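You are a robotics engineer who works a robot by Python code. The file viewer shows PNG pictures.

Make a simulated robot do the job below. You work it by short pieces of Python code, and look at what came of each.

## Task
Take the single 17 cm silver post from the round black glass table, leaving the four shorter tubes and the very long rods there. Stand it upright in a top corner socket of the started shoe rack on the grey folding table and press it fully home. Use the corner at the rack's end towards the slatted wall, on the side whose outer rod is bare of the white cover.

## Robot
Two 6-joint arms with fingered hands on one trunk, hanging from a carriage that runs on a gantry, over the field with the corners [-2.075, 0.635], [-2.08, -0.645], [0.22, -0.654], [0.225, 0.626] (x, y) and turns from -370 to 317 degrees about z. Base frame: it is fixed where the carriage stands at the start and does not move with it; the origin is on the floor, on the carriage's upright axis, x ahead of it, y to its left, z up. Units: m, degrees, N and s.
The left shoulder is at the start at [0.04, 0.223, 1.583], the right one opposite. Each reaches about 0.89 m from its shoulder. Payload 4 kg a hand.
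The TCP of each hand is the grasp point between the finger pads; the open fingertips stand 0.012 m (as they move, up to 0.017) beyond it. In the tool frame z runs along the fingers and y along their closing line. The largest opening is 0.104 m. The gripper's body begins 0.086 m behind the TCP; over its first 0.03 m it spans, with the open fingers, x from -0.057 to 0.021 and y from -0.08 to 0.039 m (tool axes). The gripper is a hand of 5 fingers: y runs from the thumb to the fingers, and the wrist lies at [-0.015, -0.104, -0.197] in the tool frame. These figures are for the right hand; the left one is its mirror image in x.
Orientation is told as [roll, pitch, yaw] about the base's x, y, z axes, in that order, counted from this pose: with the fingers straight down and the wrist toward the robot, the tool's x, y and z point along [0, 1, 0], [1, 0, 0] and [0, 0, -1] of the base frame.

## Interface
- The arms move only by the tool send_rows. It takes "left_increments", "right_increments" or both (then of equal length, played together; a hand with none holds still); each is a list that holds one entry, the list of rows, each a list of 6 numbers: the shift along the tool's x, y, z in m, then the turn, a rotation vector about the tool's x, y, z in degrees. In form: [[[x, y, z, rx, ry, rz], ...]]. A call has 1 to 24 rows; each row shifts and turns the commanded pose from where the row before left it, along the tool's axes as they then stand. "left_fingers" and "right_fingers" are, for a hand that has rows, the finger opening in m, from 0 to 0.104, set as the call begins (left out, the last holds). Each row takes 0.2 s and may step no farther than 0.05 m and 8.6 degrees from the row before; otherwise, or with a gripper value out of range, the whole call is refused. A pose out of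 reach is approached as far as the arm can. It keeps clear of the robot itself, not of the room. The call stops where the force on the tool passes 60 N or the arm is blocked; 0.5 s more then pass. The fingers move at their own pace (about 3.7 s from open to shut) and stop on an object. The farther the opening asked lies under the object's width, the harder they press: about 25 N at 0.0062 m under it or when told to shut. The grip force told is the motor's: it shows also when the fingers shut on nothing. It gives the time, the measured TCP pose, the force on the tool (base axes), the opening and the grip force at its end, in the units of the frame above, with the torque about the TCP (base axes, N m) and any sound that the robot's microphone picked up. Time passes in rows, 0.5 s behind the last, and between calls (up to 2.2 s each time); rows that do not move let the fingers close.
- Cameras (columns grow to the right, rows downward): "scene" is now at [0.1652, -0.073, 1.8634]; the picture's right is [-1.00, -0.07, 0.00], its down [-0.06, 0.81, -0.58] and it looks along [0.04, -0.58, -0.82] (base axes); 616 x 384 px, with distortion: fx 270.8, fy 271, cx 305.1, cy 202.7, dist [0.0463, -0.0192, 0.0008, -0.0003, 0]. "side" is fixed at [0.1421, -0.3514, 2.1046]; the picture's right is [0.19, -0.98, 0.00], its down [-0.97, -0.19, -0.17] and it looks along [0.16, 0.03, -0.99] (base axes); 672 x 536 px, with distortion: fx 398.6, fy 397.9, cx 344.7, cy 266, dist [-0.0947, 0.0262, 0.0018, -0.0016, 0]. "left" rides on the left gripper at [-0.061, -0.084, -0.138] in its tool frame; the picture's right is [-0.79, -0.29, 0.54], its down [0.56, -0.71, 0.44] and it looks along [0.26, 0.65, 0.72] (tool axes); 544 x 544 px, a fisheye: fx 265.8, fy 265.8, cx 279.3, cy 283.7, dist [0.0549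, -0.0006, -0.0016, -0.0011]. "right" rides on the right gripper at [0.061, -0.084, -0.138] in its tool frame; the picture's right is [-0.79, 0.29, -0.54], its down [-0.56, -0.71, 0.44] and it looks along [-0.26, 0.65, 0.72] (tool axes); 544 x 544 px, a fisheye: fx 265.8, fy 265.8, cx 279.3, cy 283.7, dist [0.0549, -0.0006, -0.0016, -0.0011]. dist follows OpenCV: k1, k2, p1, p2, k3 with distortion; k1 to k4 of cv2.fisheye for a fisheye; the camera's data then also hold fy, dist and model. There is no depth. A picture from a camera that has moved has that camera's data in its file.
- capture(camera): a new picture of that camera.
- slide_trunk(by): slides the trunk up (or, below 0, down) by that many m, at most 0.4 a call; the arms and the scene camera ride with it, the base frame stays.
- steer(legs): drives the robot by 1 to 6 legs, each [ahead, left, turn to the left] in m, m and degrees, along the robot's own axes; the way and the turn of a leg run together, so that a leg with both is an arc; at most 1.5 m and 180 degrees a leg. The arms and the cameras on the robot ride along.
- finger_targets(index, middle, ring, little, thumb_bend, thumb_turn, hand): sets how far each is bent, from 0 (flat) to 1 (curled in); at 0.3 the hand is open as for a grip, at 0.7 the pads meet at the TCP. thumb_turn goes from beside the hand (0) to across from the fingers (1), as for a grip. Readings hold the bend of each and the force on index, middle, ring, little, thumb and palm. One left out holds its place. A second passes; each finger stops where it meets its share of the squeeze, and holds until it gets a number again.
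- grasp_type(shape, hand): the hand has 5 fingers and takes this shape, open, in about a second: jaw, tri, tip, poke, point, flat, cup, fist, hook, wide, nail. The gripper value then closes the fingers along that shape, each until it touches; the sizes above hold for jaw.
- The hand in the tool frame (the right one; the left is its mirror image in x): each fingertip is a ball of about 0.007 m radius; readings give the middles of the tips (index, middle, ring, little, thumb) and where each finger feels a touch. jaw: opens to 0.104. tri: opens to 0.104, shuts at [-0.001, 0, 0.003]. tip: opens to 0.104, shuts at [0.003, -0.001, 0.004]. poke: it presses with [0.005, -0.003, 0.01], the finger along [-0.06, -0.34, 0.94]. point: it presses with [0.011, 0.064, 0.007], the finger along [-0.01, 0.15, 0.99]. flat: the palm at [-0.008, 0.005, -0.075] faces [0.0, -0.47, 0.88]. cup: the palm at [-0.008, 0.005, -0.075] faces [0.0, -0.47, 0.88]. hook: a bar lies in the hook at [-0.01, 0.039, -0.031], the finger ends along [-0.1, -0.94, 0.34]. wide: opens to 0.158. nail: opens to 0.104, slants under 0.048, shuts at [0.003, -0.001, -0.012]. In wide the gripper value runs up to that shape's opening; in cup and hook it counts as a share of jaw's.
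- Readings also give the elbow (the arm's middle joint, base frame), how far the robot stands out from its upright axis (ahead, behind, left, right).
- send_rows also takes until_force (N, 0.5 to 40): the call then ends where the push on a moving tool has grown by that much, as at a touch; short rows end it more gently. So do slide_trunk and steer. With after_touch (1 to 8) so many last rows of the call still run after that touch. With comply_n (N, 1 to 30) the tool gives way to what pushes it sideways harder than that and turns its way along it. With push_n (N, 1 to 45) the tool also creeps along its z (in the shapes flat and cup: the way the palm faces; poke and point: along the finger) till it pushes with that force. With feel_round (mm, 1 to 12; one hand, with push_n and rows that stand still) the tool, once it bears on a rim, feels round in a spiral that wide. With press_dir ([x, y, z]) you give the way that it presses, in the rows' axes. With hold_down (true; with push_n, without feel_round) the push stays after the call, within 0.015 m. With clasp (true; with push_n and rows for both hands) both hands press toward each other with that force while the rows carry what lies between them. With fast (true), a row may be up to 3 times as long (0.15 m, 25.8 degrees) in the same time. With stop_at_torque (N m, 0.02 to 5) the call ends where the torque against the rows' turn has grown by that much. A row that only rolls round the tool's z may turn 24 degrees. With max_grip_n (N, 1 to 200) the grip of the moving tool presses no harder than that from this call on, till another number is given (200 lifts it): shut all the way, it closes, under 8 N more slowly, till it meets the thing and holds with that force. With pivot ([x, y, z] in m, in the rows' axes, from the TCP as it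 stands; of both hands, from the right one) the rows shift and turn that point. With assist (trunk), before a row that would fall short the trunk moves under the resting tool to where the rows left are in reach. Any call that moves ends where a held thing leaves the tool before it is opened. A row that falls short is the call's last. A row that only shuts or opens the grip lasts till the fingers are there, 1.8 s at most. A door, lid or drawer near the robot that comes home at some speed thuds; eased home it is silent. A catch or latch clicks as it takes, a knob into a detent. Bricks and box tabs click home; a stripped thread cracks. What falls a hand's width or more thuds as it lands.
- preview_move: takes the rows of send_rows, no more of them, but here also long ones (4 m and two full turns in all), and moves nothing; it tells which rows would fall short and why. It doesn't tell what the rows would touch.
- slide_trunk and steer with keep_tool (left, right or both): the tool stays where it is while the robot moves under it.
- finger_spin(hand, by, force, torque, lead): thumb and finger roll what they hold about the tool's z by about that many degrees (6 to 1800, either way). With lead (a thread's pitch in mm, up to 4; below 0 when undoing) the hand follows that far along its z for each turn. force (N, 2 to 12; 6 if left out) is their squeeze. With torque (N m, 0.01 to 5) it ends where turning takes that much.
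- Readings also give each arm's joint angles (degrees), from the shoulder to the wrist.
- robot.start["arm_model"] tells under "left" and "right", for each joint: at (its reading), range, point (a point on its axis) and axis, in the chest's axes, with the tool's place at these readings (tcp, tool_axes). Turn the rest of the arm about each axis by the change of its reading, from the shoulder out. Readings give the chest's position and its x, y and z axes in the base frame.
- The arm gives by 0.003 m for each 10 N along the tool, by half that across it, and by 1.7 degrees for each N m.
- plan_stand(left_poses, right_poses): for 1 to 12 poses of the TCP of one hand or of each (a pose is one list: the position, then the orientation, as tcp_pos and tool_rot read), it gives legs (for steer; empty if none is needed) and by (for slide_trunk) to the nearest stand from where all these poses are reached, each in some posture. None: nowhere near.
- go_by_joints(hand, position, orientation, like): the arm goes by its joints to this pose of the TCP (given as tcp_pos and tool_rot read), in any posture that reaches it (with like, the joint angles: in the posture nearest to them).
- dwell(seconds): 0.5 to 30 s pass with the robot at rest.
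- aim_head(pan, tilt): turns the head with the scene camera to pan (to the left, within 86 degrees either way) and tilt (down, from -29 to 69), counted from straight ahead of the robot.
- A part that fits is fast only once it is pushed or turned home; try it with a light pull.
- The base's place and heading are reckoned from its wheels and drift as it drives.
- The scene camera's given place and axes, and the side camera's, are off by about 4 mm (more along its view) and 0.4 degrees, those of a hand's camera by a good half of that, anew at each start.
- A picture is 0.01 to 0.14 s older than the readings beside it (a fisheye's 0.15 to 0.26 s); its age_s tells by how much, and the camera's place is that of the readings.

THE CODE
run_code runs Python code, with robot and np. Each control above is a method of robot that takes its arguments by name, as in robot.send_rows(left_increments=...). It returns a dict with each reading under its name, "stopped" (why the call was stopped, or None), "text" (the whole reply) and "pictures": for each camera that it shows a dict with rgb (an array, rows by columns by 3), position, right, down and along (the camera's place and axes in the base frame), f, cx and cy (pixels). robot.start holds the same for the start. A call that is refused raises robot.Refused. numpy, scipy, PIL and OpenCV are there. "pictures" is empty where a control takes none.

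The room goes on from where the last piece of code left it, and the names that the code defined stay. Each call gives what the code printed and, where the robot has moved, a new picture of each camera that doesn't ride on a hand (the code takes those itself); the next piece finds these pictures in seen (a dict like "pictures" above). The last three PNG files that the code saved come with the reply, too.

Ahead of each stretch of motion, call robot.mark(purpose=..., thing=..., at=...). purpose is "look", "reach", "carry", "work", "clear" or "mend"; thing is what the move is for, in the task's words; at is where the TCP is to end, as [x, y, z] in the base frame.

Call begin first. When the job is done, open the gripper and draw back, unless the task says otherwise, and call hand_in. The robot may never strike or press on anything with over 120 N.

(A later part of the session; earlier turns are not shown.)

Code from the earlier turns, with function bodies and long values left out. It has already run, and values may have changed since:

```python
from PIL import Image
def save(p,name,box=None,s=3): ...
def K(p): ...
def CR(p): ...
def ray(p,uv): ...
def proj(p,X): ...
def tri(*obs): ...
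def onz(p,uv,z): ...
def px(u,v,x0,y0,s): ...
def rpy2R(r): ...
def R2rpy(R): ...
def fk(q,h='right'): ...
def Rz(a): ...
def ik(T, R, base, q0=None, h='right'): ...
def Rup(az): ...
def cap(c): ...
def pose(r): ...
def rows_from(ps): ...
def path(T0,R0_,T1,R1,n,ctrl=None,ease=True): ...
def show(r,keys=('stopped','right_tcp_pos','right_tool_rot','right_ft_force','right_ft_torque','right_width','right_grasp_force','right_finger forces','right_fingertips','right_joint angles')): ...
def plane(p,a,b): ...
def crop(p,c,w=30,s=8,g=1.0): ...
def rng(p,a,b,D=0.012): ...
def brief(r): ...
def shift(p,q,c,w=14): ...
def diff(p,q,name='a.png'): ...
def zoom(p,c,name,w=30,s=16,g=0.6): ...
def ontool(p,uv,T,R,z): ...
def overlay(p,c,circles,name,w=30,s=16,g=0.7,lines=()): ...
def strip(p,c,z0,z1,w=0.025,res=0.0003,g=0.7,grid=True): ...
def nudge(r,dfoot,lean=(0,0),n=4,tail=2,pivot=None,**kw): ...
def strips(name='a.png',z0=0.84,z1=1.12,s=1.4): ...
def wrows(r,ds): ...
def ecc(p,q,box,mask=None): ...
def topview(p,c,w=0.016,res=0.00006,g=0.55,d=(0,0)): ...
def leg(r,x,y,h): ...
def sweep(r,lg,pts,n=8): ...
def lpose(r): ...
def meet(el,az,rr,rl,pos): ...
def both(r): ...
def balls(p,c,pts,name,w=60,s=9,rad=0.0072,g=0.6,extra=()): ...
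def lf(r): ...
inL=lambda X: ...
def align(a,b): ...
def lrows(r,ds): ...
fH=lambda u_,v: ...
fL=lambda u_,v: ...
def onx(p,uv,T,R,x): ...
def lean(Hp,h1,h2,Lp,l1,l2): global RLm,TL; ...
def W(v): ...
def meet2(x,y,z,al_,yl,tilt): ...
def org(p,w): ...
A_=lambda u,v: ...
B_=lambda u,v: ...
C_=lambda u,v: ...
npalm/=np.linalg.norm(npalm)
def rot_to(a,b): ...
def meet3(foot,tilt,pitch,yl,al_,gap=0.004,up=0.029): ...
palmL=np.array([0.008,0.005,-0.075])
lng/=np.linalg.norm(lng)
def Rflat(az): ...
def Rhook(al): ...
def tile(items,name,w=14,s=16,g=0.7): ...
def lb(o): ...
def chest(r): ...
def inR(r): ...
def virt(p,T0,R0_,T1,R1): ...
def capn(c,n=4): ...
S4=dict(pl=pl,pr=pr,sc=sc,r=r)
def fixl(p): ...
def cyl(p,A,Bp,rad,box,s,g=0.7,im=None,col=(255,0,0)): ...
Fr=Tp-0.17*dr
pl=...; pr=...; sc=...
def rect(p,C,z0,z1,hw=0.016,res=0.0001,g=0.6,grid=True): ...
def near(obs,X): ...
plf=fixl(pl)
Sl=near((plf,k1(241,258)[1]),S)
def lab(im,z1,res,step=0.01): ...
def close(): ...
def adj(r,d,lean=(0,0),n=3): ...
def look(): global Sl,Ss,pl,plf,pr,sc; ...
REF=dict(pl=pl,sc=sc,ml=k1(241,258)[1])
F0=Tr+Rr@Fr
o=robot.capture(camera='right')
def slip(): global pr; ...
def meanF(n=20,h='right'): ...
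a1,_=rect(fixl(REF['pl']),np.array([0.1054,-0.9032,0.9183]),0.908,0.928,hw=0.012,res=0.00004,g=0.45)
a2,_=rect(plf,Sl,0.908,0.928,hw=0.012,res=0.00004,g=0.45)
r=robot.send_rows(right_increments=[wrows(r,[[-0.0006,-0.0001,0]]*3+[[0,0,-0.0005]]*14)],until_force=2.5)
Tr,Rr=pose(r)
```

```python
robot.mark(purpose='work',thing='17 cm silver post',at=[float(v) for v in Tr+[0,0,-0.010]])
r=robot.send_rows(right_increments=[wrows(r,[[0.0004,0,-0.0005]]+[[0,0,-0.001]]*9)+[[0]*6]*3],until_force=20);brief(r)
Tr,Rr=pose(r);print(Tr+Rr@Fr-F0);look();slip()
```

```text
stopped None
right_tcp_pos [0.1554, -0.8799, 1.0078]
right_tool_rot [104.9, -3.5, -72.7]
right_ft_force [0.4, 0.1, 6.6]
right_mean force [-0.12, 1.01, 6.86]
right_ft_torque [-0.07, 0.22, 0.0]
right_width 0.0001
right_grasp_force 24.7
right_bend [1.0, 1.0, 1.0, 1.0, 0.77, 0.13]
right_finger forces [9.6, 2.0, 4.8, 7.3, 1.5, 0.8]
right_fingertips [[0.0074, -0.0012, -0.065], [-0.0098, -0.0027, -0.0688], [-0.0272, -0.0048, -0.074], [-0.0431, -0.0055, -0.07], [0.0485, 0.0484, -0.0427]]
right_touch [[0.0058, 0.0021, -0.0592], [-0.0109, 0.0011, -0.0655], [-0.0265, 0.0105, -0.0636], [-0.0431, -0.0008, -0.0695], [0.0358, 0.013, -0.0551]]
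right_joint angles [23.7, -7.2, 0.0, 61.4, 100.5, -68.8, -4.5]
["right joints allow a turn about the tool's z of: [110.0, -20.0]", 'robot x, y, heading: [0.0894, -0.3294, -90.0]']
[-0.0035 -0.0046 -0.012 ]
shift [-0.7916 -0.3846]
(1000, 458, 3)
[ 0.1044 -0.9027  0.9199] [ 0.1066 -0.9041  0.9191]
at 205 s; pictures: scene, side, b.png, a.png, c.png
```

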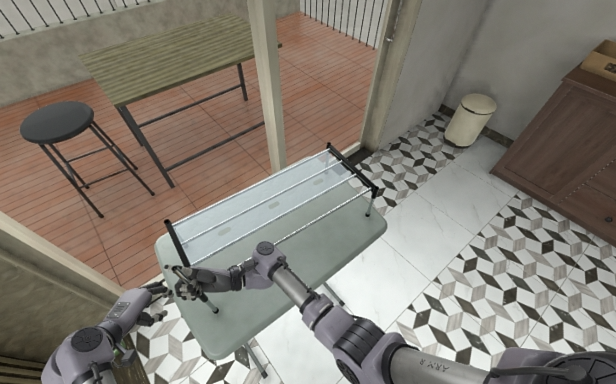

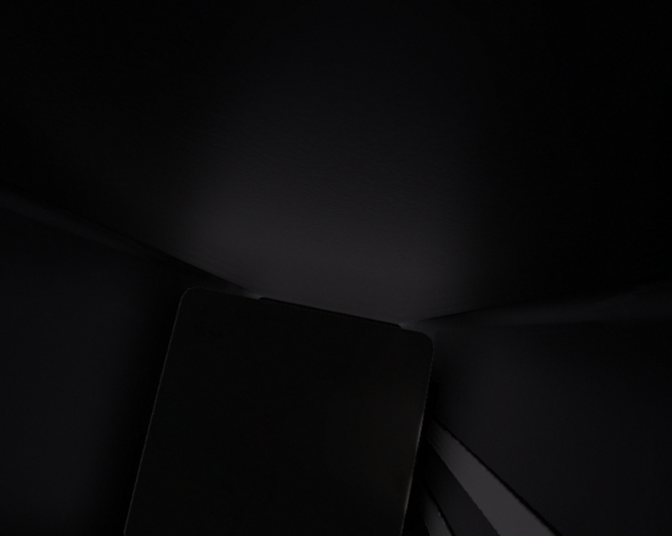

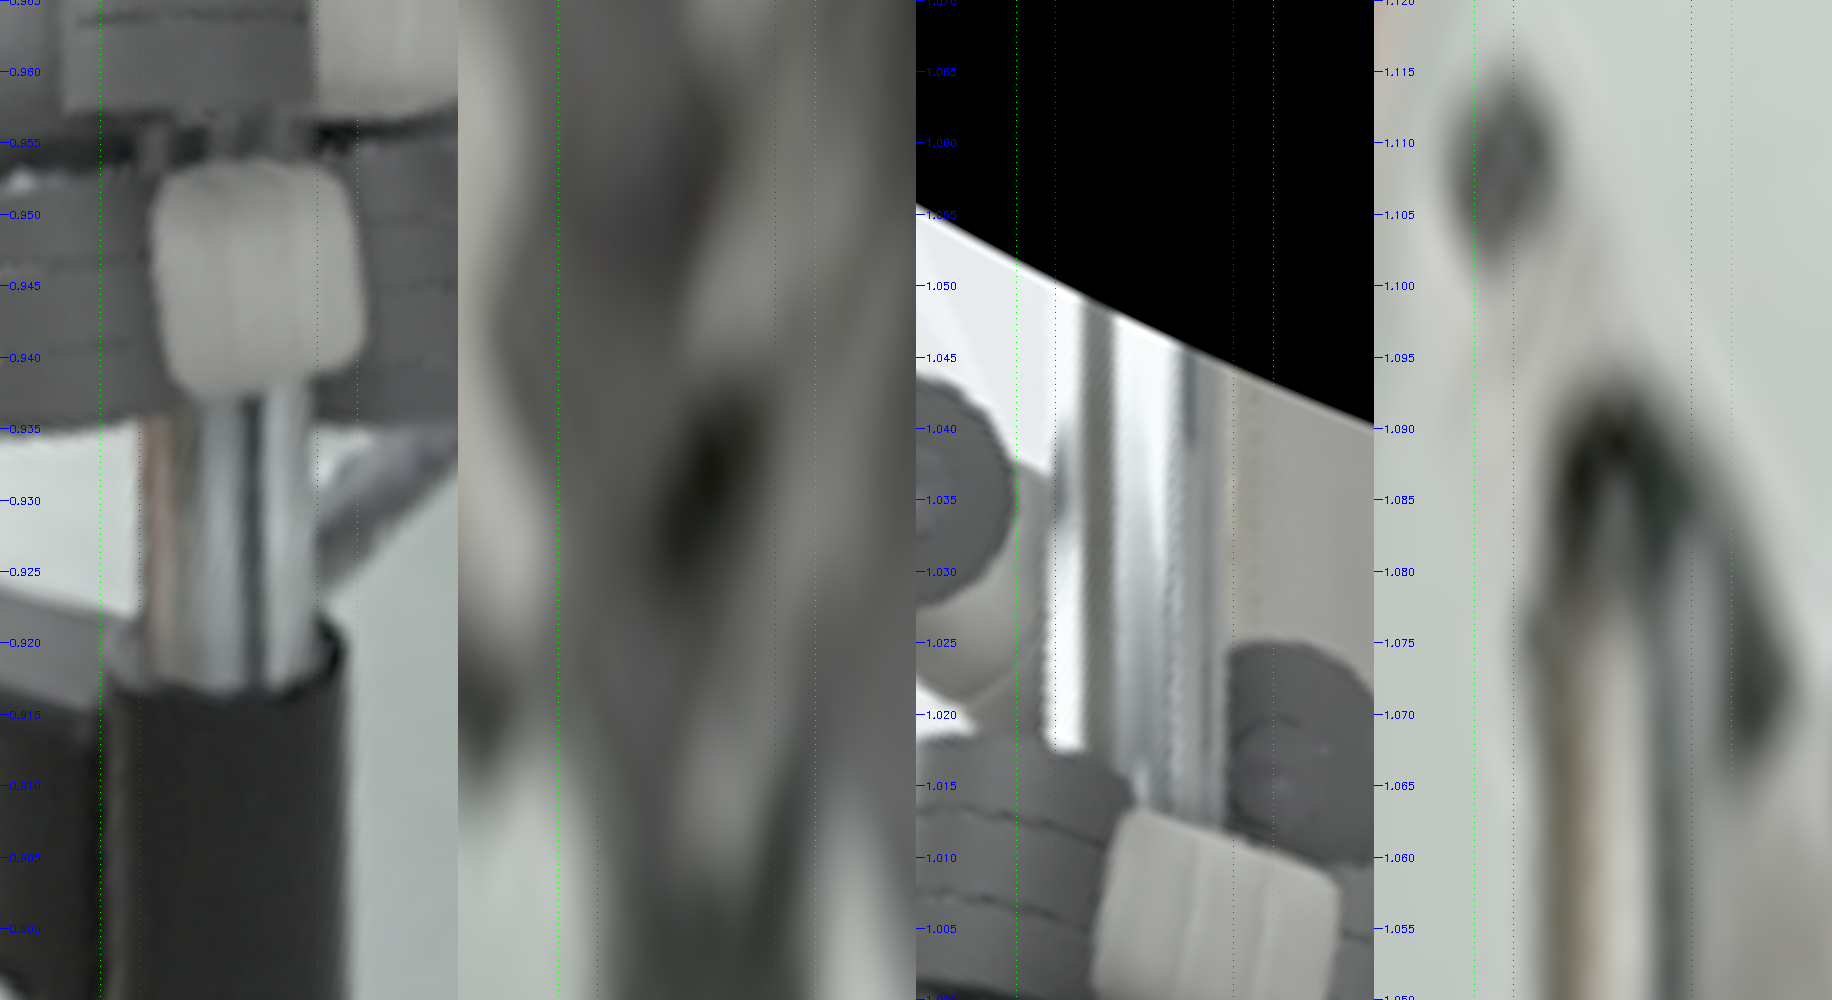

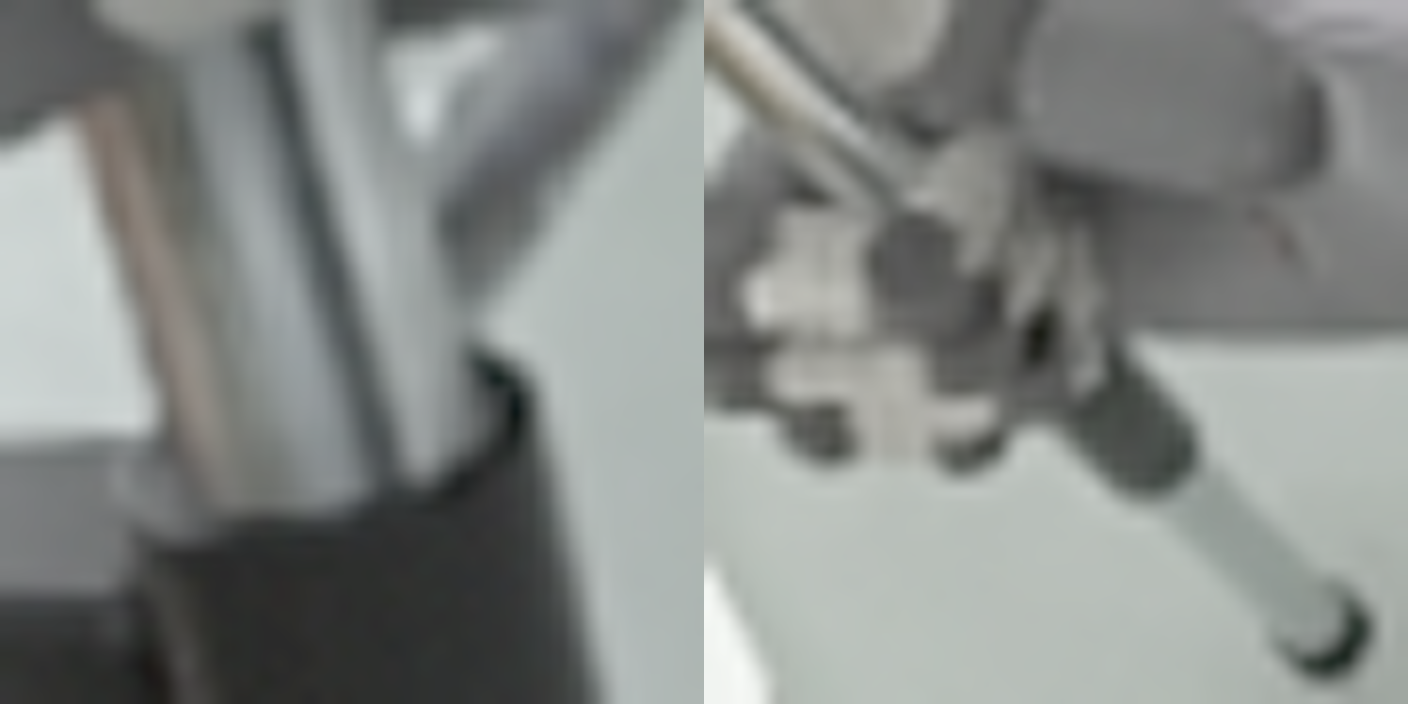

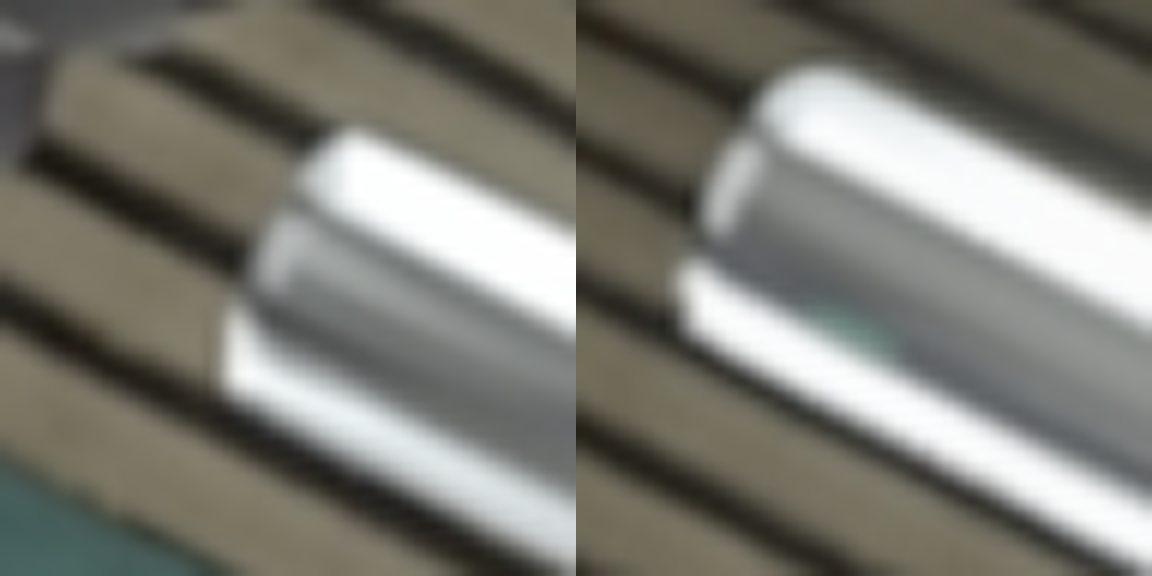

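```python
Tl,Rl=lpose(r);Tr,Rr=pose(r);cp,hd=chest(r);B=Rz(hd);bb=[*cp,hd]
TOP=np.array([0.1045,-0.904,1.0845]);S5=dict(pl=pl,pr=pr,sc=sc,r=r)
for az in (-75,-82,-90):
    for off in (0,0.006):
        R_=B@Rflat(az);print(az,off,[ik(TOP+[0,0,dz]-R_@(palmL+off*lng),R_,bb,r['left_joint angles'],'left')[0].round(1) for dz in (0.02,-0.025)])
def seg(a,b,n=5): return list(np.linspace(a,b,n))
palm_pts=[np.array([x,0.005,-0.075])+l*lng-0.011*npalm for x in (-0.012,0.008,0.028,0.048) for l in (-0.06,-0.03,0,0.025)]
tri_pts=np.array(palm_pts+seg([-0.008,0.037,-0.068],[-0.008,0.042,-0.03])+seg([-0.008,0.042,-0.03],[-0.007,0.0215,0.004])+seg([0.01,0.045,-0.03],[0.01,0.022,0.004])+seg([-0.005,-0.035,-0.07],[0,-0.022,0.003])+[[0.027,0.015,-0.03],[0.045,0.012,-0.04],[-0.061,-0.084,-0.138]])
flat_pts=np.array(palm_pts+sum([seg([x,0.037,-0.068],[x,0.106,-0.019]) for x in (-0.012,0.01,0.032,0.056)],[])+seg([-0.02,-0.03,-0.085],[-0.042,0.05,-0.043])+[[-0.061,-0.084,-0.138]])
rh=np.array(seg([0.03,-0.03,-0.085],[0.049,0.05,-0.043])+[[x,y,z] for x in (0.008,-0.01,-0.028,-0.045) for y,z in ((0.037,-0.07),(0.015,-0.035),(-0.003,-0.047),(0,-0.085))]+[[0.061,-0.084,-0.138]])
obs=np.vstack([Tr+rh@Rr.T,seg(TOP,TOP-[0,0,0.33],30),seg([0.105,-0.904,0.905],[0.08,-1.169,0.905],25)])
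from scipy.spatial.distance import cdist
RlP=B@Rflat(-85);ppL=palmL+0.004*lng;TlP=TOP+[0,0,0.022]-RlP@ppL;print(TlP)
psl=path(Tl,Rl,TlP,RlP,22,ctrl=[0.235,-0.975,1.11])
q=r['left_joint angles']
for i,(T1_,R1_) in enumerate(psl):
    q=ik(T1_,R1_,bb,q,'left')[0]
    print(i,T1_.round(3),q.round(0),[round(cdist(T1_+P@R1_.T,obs).min()-0.018,3) for P in (tri_pts,flat_pts)])
print(robot.preview_move(left_increments=[rows_from(psl+[(TlP-[0,0,0.05],RlP)])])['text'])
```

```text
-75 0 [array([ 28.9, -13.8,   0. ,  92.5,  47.4, -91.5, -55.9]), array([ 26.9, -12.8,   0. ,  87.4,  48.5, -87.2, -61.4])]
-75 0.006 [array([ 28.6, -13. ,   0. ,  93.2,  48.3, -91.8, -55.7]), array([ 26.6, -12. ,   0. ,  88.1,  49.2, -87.5, -61.2])]
-82 0 [array([ 31.9, -12. ,   0. ,  88.2,  52.6, -95.5, -59.3]), array([ 30.1, -11.2,   0. ,  82.8,  53. , -91.5, -65.2])]
-82 0.006 [array([ 31.7, -11.1,   0. ,  88.7,  53.4, -95.7, -59.1]), array([ 29.9, -10.4,   0. ,  83.3,  53.8, -91.8, -65. ])]
-90 0 [array([  35.5,  -10.5,    0. ,   82.4,   57.4, -100.1,  -63.7]), array([ 34.1, -10. ,   0. ,  76.5,  57. , -96.5, -70. ])]
-90 0.006 [array([  35.5,   -9.7,    0. ,   82.6,   58.2, -100.3,  -63.6]), array([ 34.1,  -9.2,   0. ,  76.8,  57.7, -96.8, -69.9])]
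[ 0.077  -0.8983  1.038 ]
0 [ 0.188 -0.955  0.88 ] [ 28.  -2.   0.  70.  45. -67. -46.] [np.float64(0.05), np.float64(0.018)]
1 [ 0.19  -0.955  0.89 ] [ 28.  -2.   0.  72.  45. -68. -46.] [np.float64(0.052), np.float64(0.02)]
2 [ 0.192 -0.956  0.903] [ 29.  -1.   0.  73.  46. -70. -45.] [np.float64(0.052), np.float64(0.025)]
3 [ 0.195 -0.957  0.917] [ 29.  -1.   0.  75.  47. -72. -45.] [np.float64(0.052), np.float64(0.03)]
4 [ 0.197 -0.958  0.933] [ 30.  -0.   0.  76.  48. -75. -45.] [np.float64(0.052), np.float64(0.035)]
5 [ 0.198 -0.959  0.95 ] [ 31.   0.   0.  78.  49. -77. -45.] [np.float64(0.053), np.float64(0.032)]
6 [ 0.199 -0.959  0.966] [ 31.   1.   0.  79.  50. -79. -45.] [np.float64(0.056), np.float64(0.024)]
7 [ 0.198 -0.959  0.983] [ 32.   1.   0.  81.  52. -81. -45.] [np.float64(0.05), np.float64(0.02)]
8 [ 0.197 -0.958  0.998] [ 33.   2.   0.  82.  53. -84. -45.] [np.float64(0.044), np.float64(0.022)]
9 [ 0.194 -0.956  1.012] [ 34.   2.   0.  83.  55. -86. -46.] [np.float64(0.04), np.float64(0.027)]
10 [ 0.19  -0.954  1.024] [ 35.   2.   0.  83.  56. -87. -46.] [np.float64(0.034), np.float64(0.034)]
11 [ 0.184 -0.951  1.035] [ 36.   1.   0.  84.  57. -89. -47.] [np.float64(0.027), np.float64(0.032)]
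12 [ 0.177 -0.947  1.043] [ 36.   1.   0.  85.  58. -90. -48.] [np.float64(0.019), np.float64(0.027)]
13 [ 0.168 -0.943  1.049] [ 36.   0.   0.  85.  58. -92. -49.] [np.float64(0.011), np.float64(0.023)]
14 [ 0.158 -0.938  1.053] [ 36.  -1.   0.  86.  59. -93. -50.] [np.float64(0.004), np.float64(0.019)]
15 [ 0.148 -0.933  1.055] [ 36.  -2.   0.  86.  59. -94. -51.] [np.float64(0.001), np.float64(0.017)]
16 [ 0.136 -0.927  1.055] [ 36.  -3.   0.  87.  58. -95. -52.] [np.float64(-0.004), np.float64(0.017)]
17 [ 0.125 -0.922  1.054] [ 35.  -5.   0.  87.  58. -96. -54.] [np.float64(-0.003), np.float64(0.019)]
18 [ 0.113 -0.916  1.051] [ 35.  -6.   0.  87.  58. -96. -55.] [np.float64(-0.002), np.float64(0.018)]
19 [ 0.102 -0.911  1.048] [ 34.  -8.   0.  87.  57. -97. -57.] [np.float64(-0.001), np.float64(0.021)]
20 [ 0.092 -0.906  1.044] [ 34.  -9.   0.  87.  56. -97. -58.] [np.float64(-0.011), np.float64(0.02)]
21 [ 0.084 -0.902  1.041] [ 34. -10.   0.  87.  56. -97. -59.] [np.float64(-0.013), np.float64(0.02)]
22 [ 0.077 -0.898  1.038] [ 33. -11.   0.  87.  55. -98. -61.] [np.float64(-0.008), np.float64(0.015)]
every row is in reach
left fingertips at the last pose, as now bent (base frame): [[0.056, -0.893, 0.994], [0.057, -0.91, 0.995], [0.111, -0.921, 1.033], [0.118, -0.937, 1.038], [0.095, -0.897, 0.975]]
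at 205 s; pictures: scene, side
```

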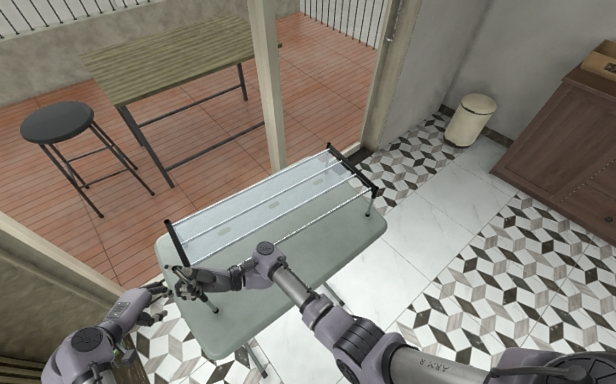

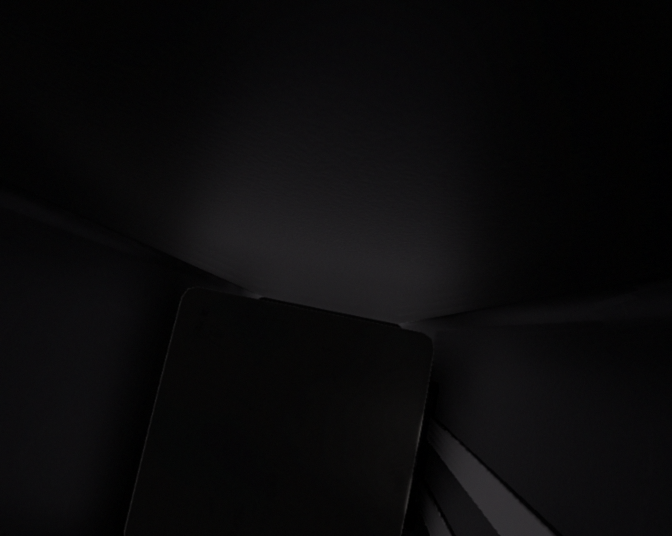

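```python
RlP=B@Rflat(-88);ppL=palmL+0.003*lng;TlP=TOP+[0,0,0.024]-RlP@ppL
full=path(Tl,Rl,TlP,RlP,16,ctrl=[0.25,-0.975,1.125])
print([round(cdist(T1_+flat_pts@R1_.T,obs).min()-0.018,3) for T1_,R1_ in full[7:]],[round(cdist(T1_+tri_pts@R1_.T,obs).min()-0.018,3) for T1_,R1_ in full[:8]])
robot.mark(purpose='reach',thing='top of the 17 cm silver post',at=[float(v) for v in TlP])
r=robot.send_rows(left_increments=[rows_from(full[:8])],max_grip_n=200);print(r['stopped'])
r=robot.grasp_type(shape='flat',hand='left');both(r)
print([round(float((np.array(t)-palmL)@npalm),4) for t in r['left_fingertips']])
if r['stopped'] is None and max((np.array(t)-palmL)@npalm for t in r['left_fingertips'][:4])<0.012:
    r=robot.send_rows(left_increments=[rows_from(full[7:])+[[0]*6]*2]);both(r)
pl,pr,sc=capn('left'),capn('right'),capn('scene');save(pl,'left.png',s=2);save(pr,'right.png',s=2);save(sc,'scene.png',(100,220,280,350),6)
```

```text
[np.float64(0.042), np.float64(0.04), np.float64(0.035), np.float64(0.03), np.float64(0.025), np.float64(0.024), np.float64(0.024), np.float64(0.024), np.float64(0.022), np.float64(0.017)] [np.float64(0.05), np.float64(0.052), np.float64(0.053), np.float64(0.055), np.float64(0.058), np.float64(0.054), np.float64(0.049), np.float64(0.043)]
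None
None ['robot x, y, heading: [0.0894, -0.3294, -90.0]', 'chest position: [0.0891, -0.3355, 1.3506]']
left tcp_pos [0.1988, -0.9552, 1.0278]
left tool_rot [-9.0, -22.6, -151.0]
left ft_force [0.5, 0.2, -0.8]
left width 0.0959
left grasp_force 0.1
left finger forces [0.0, 0.0, 0.1, 0.1, 0.1, 0.0]
left fingertips [[-0.0148, 0.0922, -0.0197], [0.0098, 0.0984, -0.0131], [0.0342, 0.0889, -0.0164], [0.0583, 0.0691, -0.0304], [-0.0457, 0.0527, -0.0452]]
left joint angles [35.7, 3.1, 0.0, 82.6, 57.4, -88.3, -46.0]
right tcp_pos [0.1553, -0.8801, 1.0078]
right tool_rot [104.9, -3.5, -72.6]
right ft_force [-0.8, 0.3, 7.0]
right width 0.0001
right grasp_force 24.9
right finger forces [9.6, 1.9, 4.7, 7.3, 1.5, 0.9]
right fingertips [[0.0074, -0.0012, -0.065], [-0.0098, -0.0027, -0.0688], [-0.0272, -0.0048, -0.074], [-0.0431, -0.0055, -0.07], [0.0485, 0.0484, -0.0427]]
right touch [[0.006, 0.0017, -0.0579], [-0.011, 0.0007, -0.0647], [-0.0272, 0.0104, -0.0626], [-0.0435, -0.0015, -0.0697], [0.0367, 0.0129, -0.054]]
right joint angles [23.8, -7.1, 0.0, 61.2, 100.6, -68.9, -4.6]
[0.0077, 0.0106, 0.0122, 0.0091, 0.0038]
at 207 s; pictures: scene, side, left.png, right.png, scene.png
```

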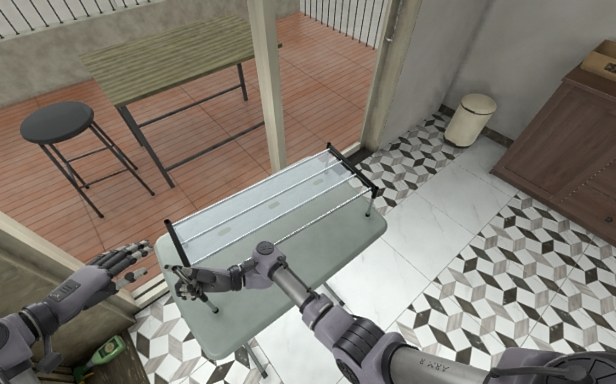

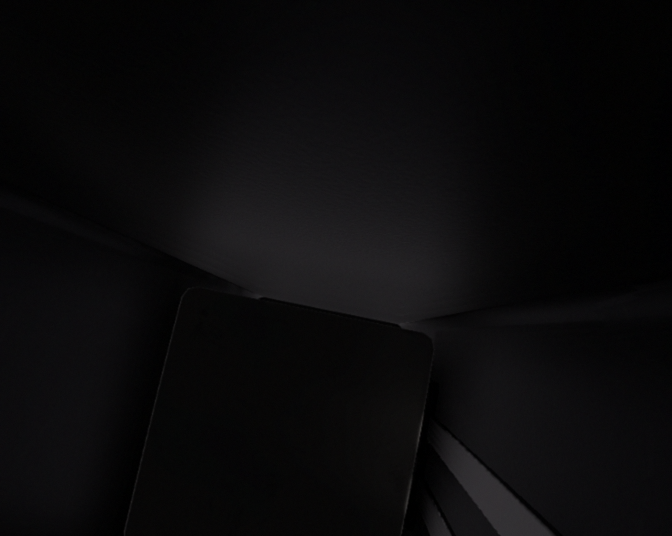

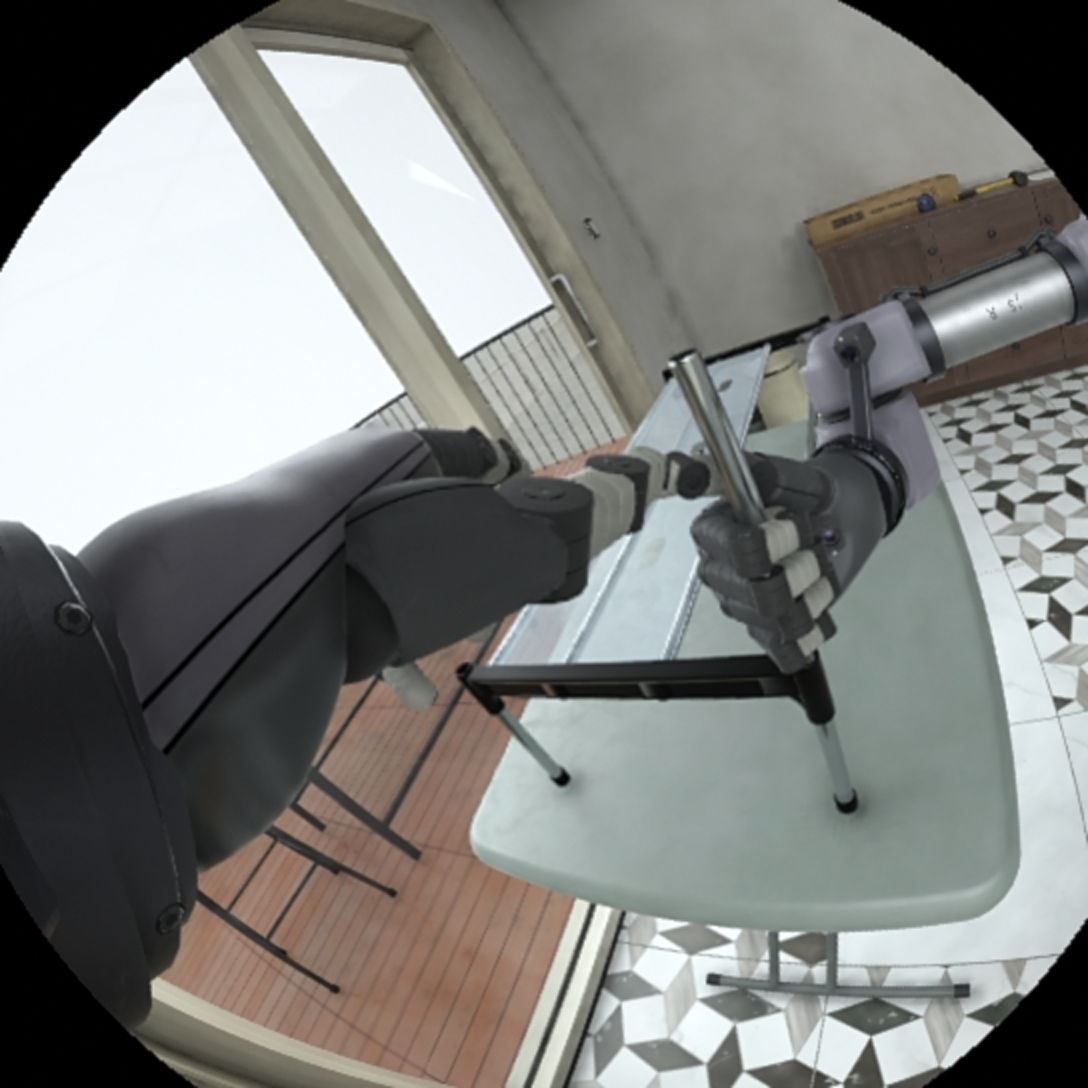

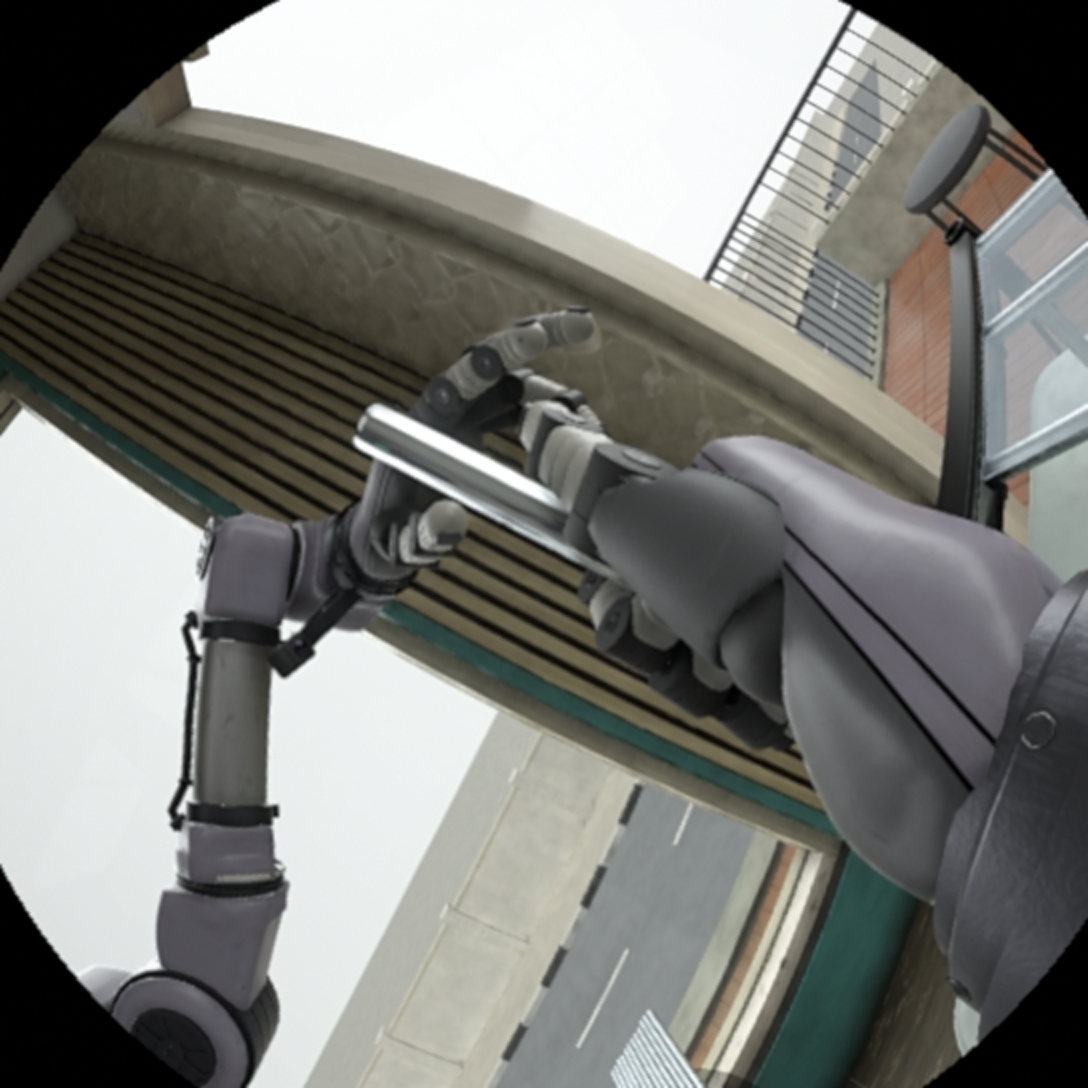

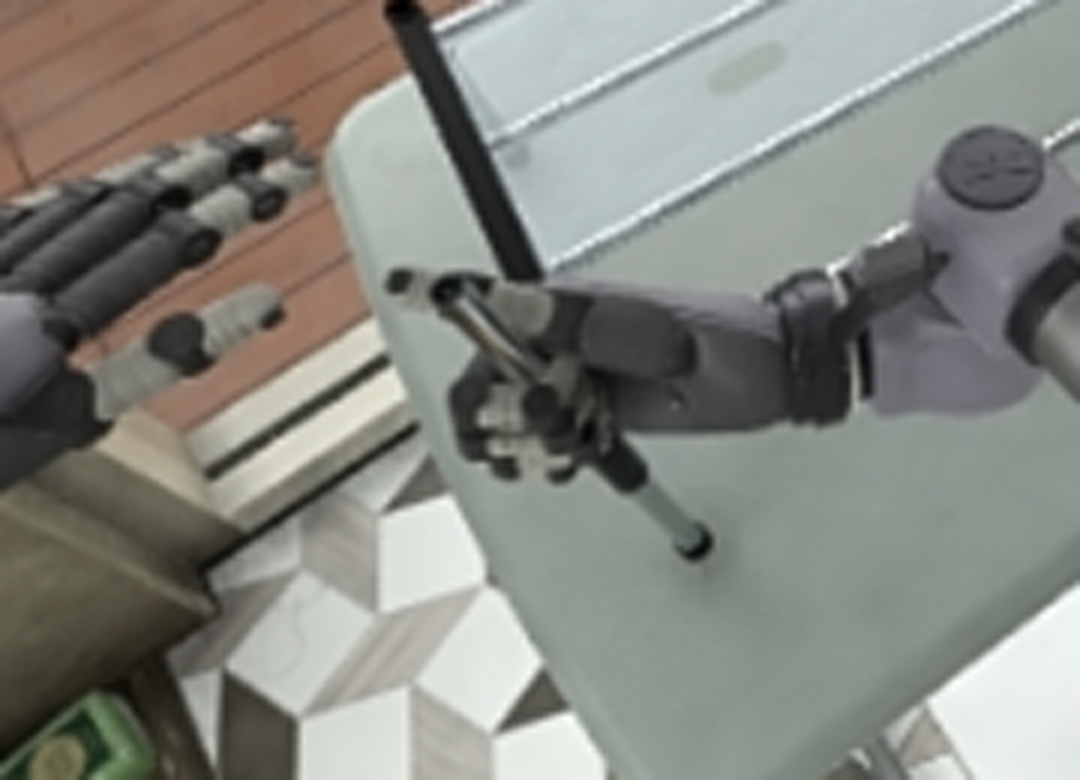

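```python
S6=dict(pl=pl,pr=pr,sc=sc,r=r)
print('top',tri((fixl(pl),(341.5,177.5)),(pr,(182.5,212.3))),tri((fixl(pl),(341.5,177.5)),(sc,(174.5,268))))
ft=np.array(r['left_fingertips'])
flat_pts=np.array(palm_pts+sum([seg([x,0.037,-0.068],t) for x,t in zip((-0.01,0.01,0.028,0.046),ft)],[])+seg([-0.02,-0.03,-0.085],ft[4])+[[-0.061,-0.084,-0.138]])
Tl,Rl=lpose(r);ppL=palmL+0.002*lng+[0.004,0,0];TlP=TOP+[0,0,0.018]-RlP@ppL
psl=path(Tl,Rl,TlP,RlP,12,ctrl=[0.15,-0.915,1.105])
cl=[round(float(cdist(T1_+flat_pts@R1_.T,obs).min()-0.018),3) for T1_,R1_ in psl];print(cl)
t=robot.preview_move(left_increments=[rows_from(psl)])['text'];print(t)
if min(cl)>0.008 and 'would fall short' not in t:
    robot.mark(purpose='reach',thing='top of the 17 cm silver post',at=[float(v) for v in TlP])
    r=robot.send_rows(left_increments=[rows_from(psl)+[[0]*6]*2]);both(r)
    pl,pr,sc=capn('left'),capn('right'),capn('scene');save(pl,'left.png',s=2);save(pr,'right.png',s=2);save(sc,'scene.png',(100,220,280,350),6)
```

```text
top (array([ 0.1046, -0.9032,  1.0844]), [np.float64(0.0007222124527556876), np.float64(0.0007222124527555882)]) (array([ 0.1048, -0.9038,  1.0839]), [np.float64(0.0004050045548018586), np.float64(0.0004050045548016998)])
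[0.037, 0.038, 0.035, 0.032, 0.032, 0.033, 0.035, 0.036, 0.034, 0.032, 0.025, 0.018, 0.011]
every row is in reach
left fingertips at the last pose, as now bent (base frame): [[0.002, -0.88, 1.095], [-0.007, -0.905, 1.092], [0.004, -0.929, 1.09], [0.03, -0.952, 1.094], [0.048, -0.847, 1.098]]
None ['robot x, y, heading: [0.0894, -0.3294, -90.0]', 'chest position: [0.0892, -0.3355, 1.3506]']
left tcp_pos [0.075, -0.8927, 1.0342]
left tool_rot [-0.1, -28.1, -177.8]
left ft_force [0.0, 0.0, -0.2]
left mean force [0.41, -0.24, -0.19]
left width 0.0959
left grasp_force 0.0
left finger forces [0.0, 0.0, 0.0, 0.0, 0.0, 0.0]
left fingertips [[-0.015, 0.0952, -0.0229], [0.0102, 0.105, -0.0186], [0.0344, 0.0973, -0.0239], [0.0585, 0.0752, -0.0364], [-0.0402, 0.0567, -0.0469]]
left joint angles [33.4, -10.8, 0.0, 85.4, 56.4, -99.1, -62.3]
right tcp_pos [0.1554, -0.8774, 1.008]
right tool_rot [105.0, -3.5, -72.6]
right ft_force [-0.7, -0.6, 5.3]
right mean force [-0.12, -0.04, 4.45]
right width 0.0001
right grasp_force 25.2
right finger forces [9.6, 1.9, 4.7, 7.2, 1.4, 1.0]
right fingertips [[0.0074, -0.0012, -0.065], [-0.0098, -0.0027, -0.0688], [-0.0272, -0.0048, -0.074], [-0.0431, -0.0055, -0.07], [0.0485, 0.0484, -0.0427]]
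right touch [[0.0062, 0.0021, -0.0592], [-0.0106, 0.0003, -0.0645], [-0.0272, 0.0106, -0.0621], [-0.0421, -0.0013, -0.07], [0.0362, 0.0134, -0.0544]]
right joint angles [23.7, -7.1, 0.0, 61.5, 100.6, -69.0, -4.4]
at 210 s; pictures: scene, side, left.png, right.png, scene.png
```

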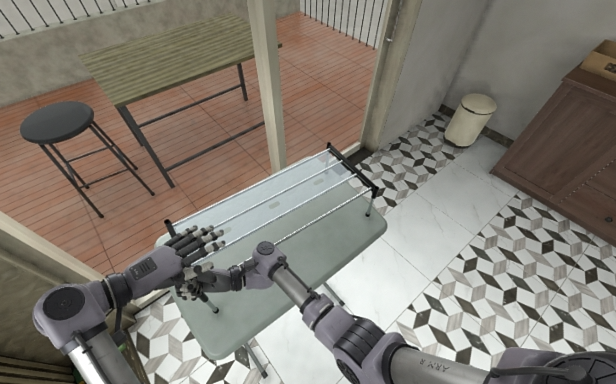

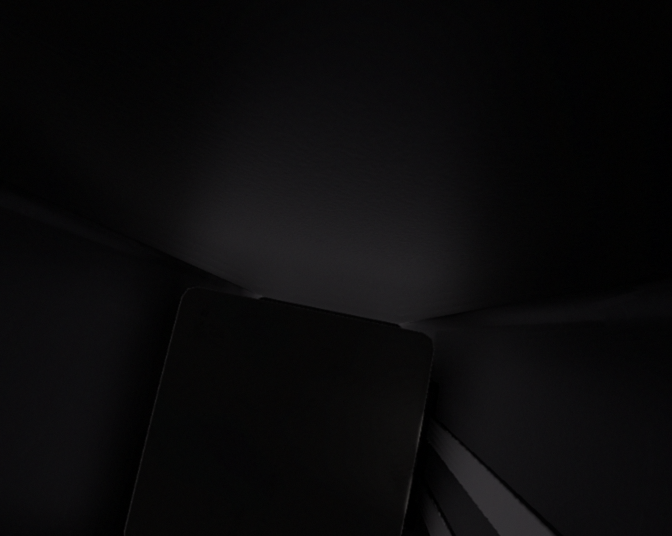

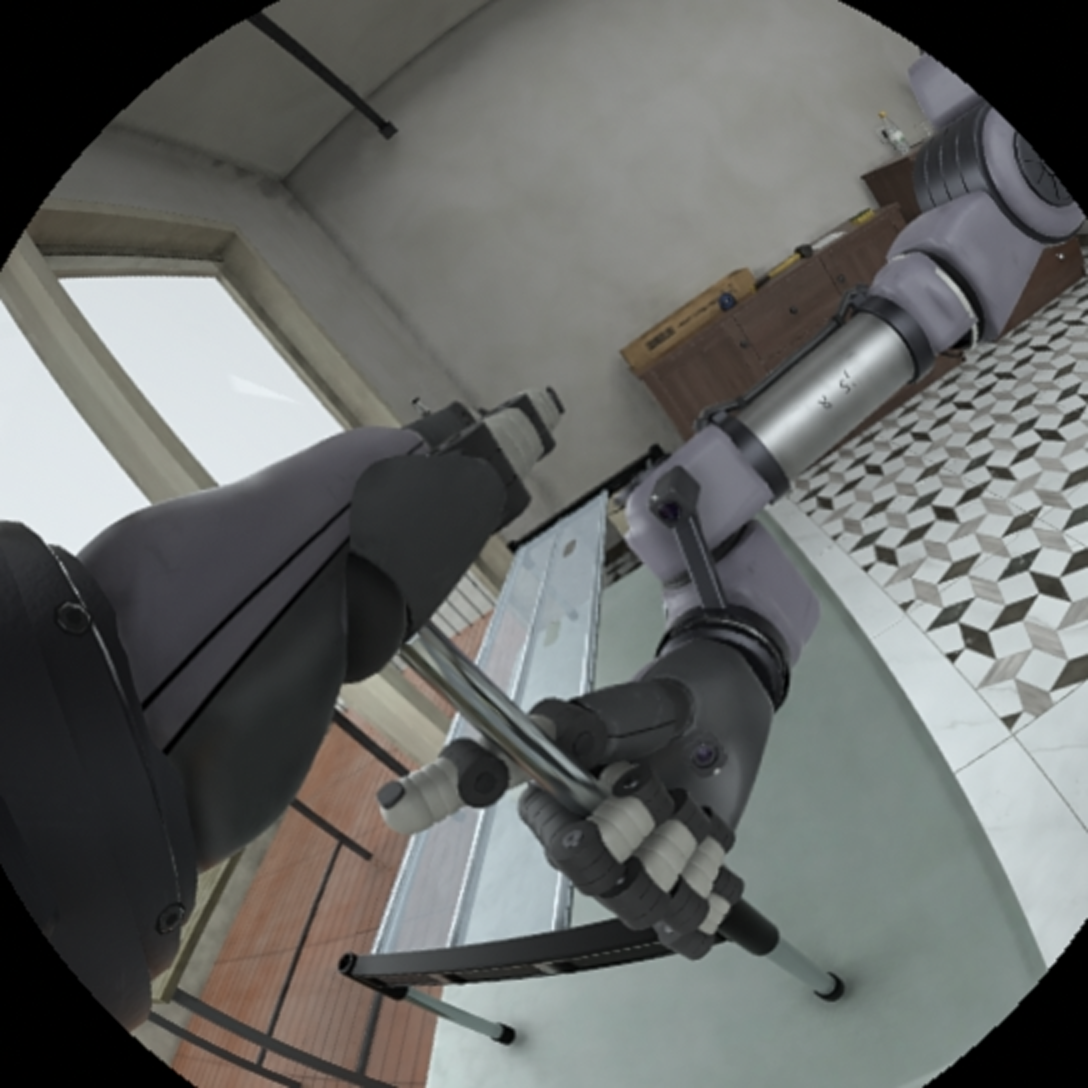

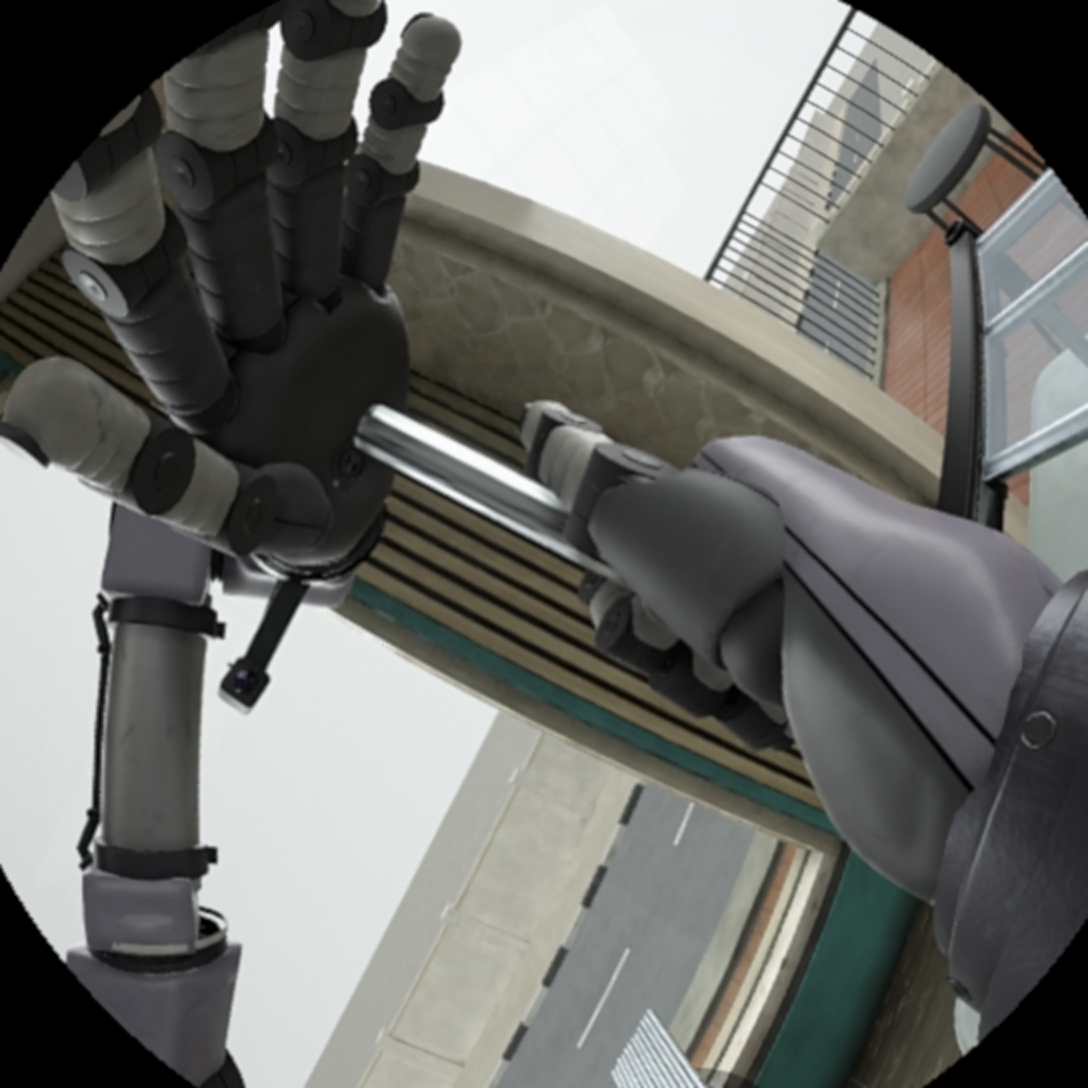

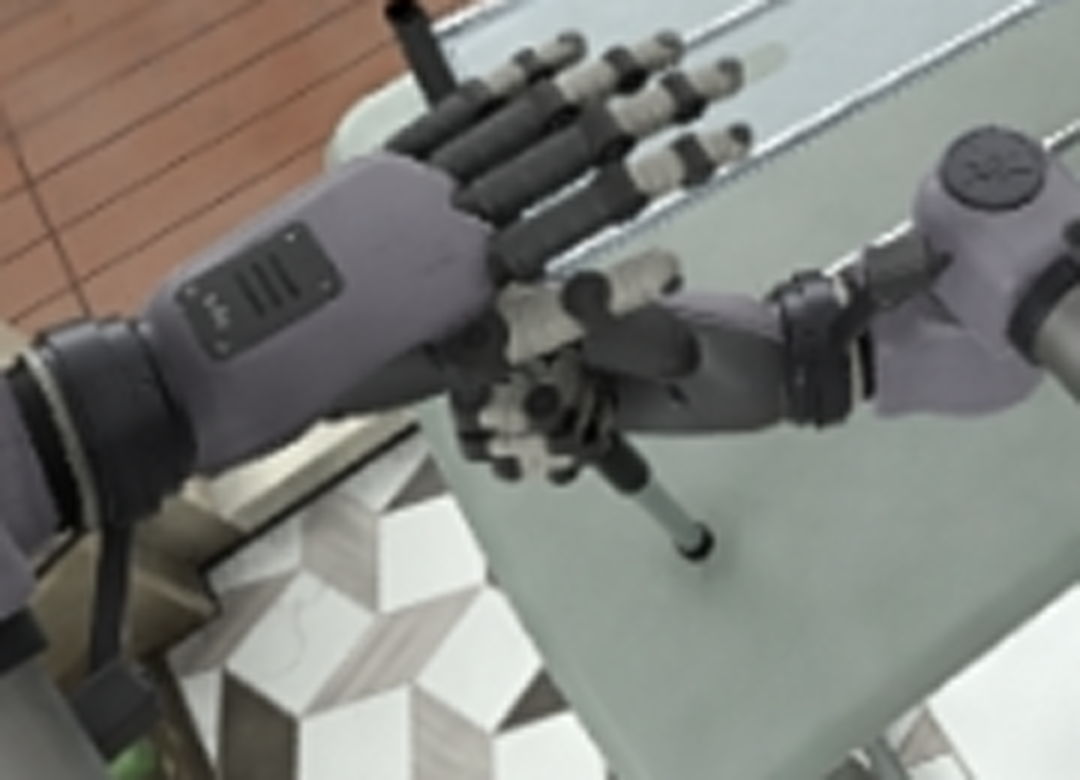

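```python
S7=dict(pl=pl,pr=pr,sc=sc,r=r)
Tl,Rl=lpose(r);P0=Tl+Rl@ppL;print(P0)
robot.mark(purpose='work',thing='17 cm silver post',at=[float(v) for v in Tl+[0,0,-0.033]])
r=robot.send_rows(left_increments=[lrows(r,[[0,0,-0.004]]*4+[[0,0,-0.0012]]*14)+[[0]*6]*2],until_force=25);both(r)
Tl,Rl=lpose(r);print(Tl+Rl@ppL)
pl,pr,sc=capn('left'),capn('right'),capn('scene');save(pl,'left.png',(150,250,460,544),3);save(pr,'right.png',(110,140,350,330),5);save(sc,'scene.png',(100,220,280,350),6)
```

```text
[ 0.1043 -0.9037  1.1027]
None ['robot x, y, heading: [0.0894, -0.3294, -90.0]', 'chest position: [0.0892, -0.3375, 1.3511]']
left tcp_pos [0.0747, -0.8945, 1.0069]
left tool_rot [1.0, -27.9, -178.4]
left ft_force [-0.8, 2.0, 13.0]
left mean force [-0.52, 2.5, 13.89]
left width 0.0959
left grasp_force 0.1
left finger forces [0.0, 0.1, 0.1, 0.0, 0.1, 13.1]
left fingertips [[-0.015, 0.0952, -0.0229], [0.0102, 0.105, -0.0186], [0.0344, 0.0973, -0.0239], [0.0585, 0.0752, -0.0364], [-0.0402, 0.0567, -0.0469]]
left joint angles [32.5, -10.7, 0.0, 82.1, 55.5, -96.7, -66.7]
right tcp_pos [0.1553, -0.8774, 1.0058]
right tool_rot [105.9, -3.2, -72.3]
right ft_force [0.7, -1.2, -4.2]
right mean force [0.5, -2.29, -4.29]
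right width 0.0001
right grasp_force 24.8
right finger forces [9.8, 1.6, 5.0, 6.9, 0.8, 1.7]
right fingertips [[0.0074, -0.0012, -0.065], [-0.0098, -0.0027, -0.0688], [-0.0272, -0.0048, -0.074], [-0.0431, -0.0055, -0.07], [0.0485, 0.0484, -0.0427]]
right touch [[0.0097, 0.0139, -0.0542], [-0.0112, 0.0016, -0.0649], [-0.0272, 0.011, -0.063], [-0.0427, -0.0014, -0.0692], [0.034, 0.0129, -0.0545]]
right joint angles [23.9, -6.9, 0.0, 60.1, 101.6, -69.3, -5.1]
[ 0.1038 -0.9044  1.0757]
at 215 s; pictures: scene, side, left.png, right.png, scene.png
```

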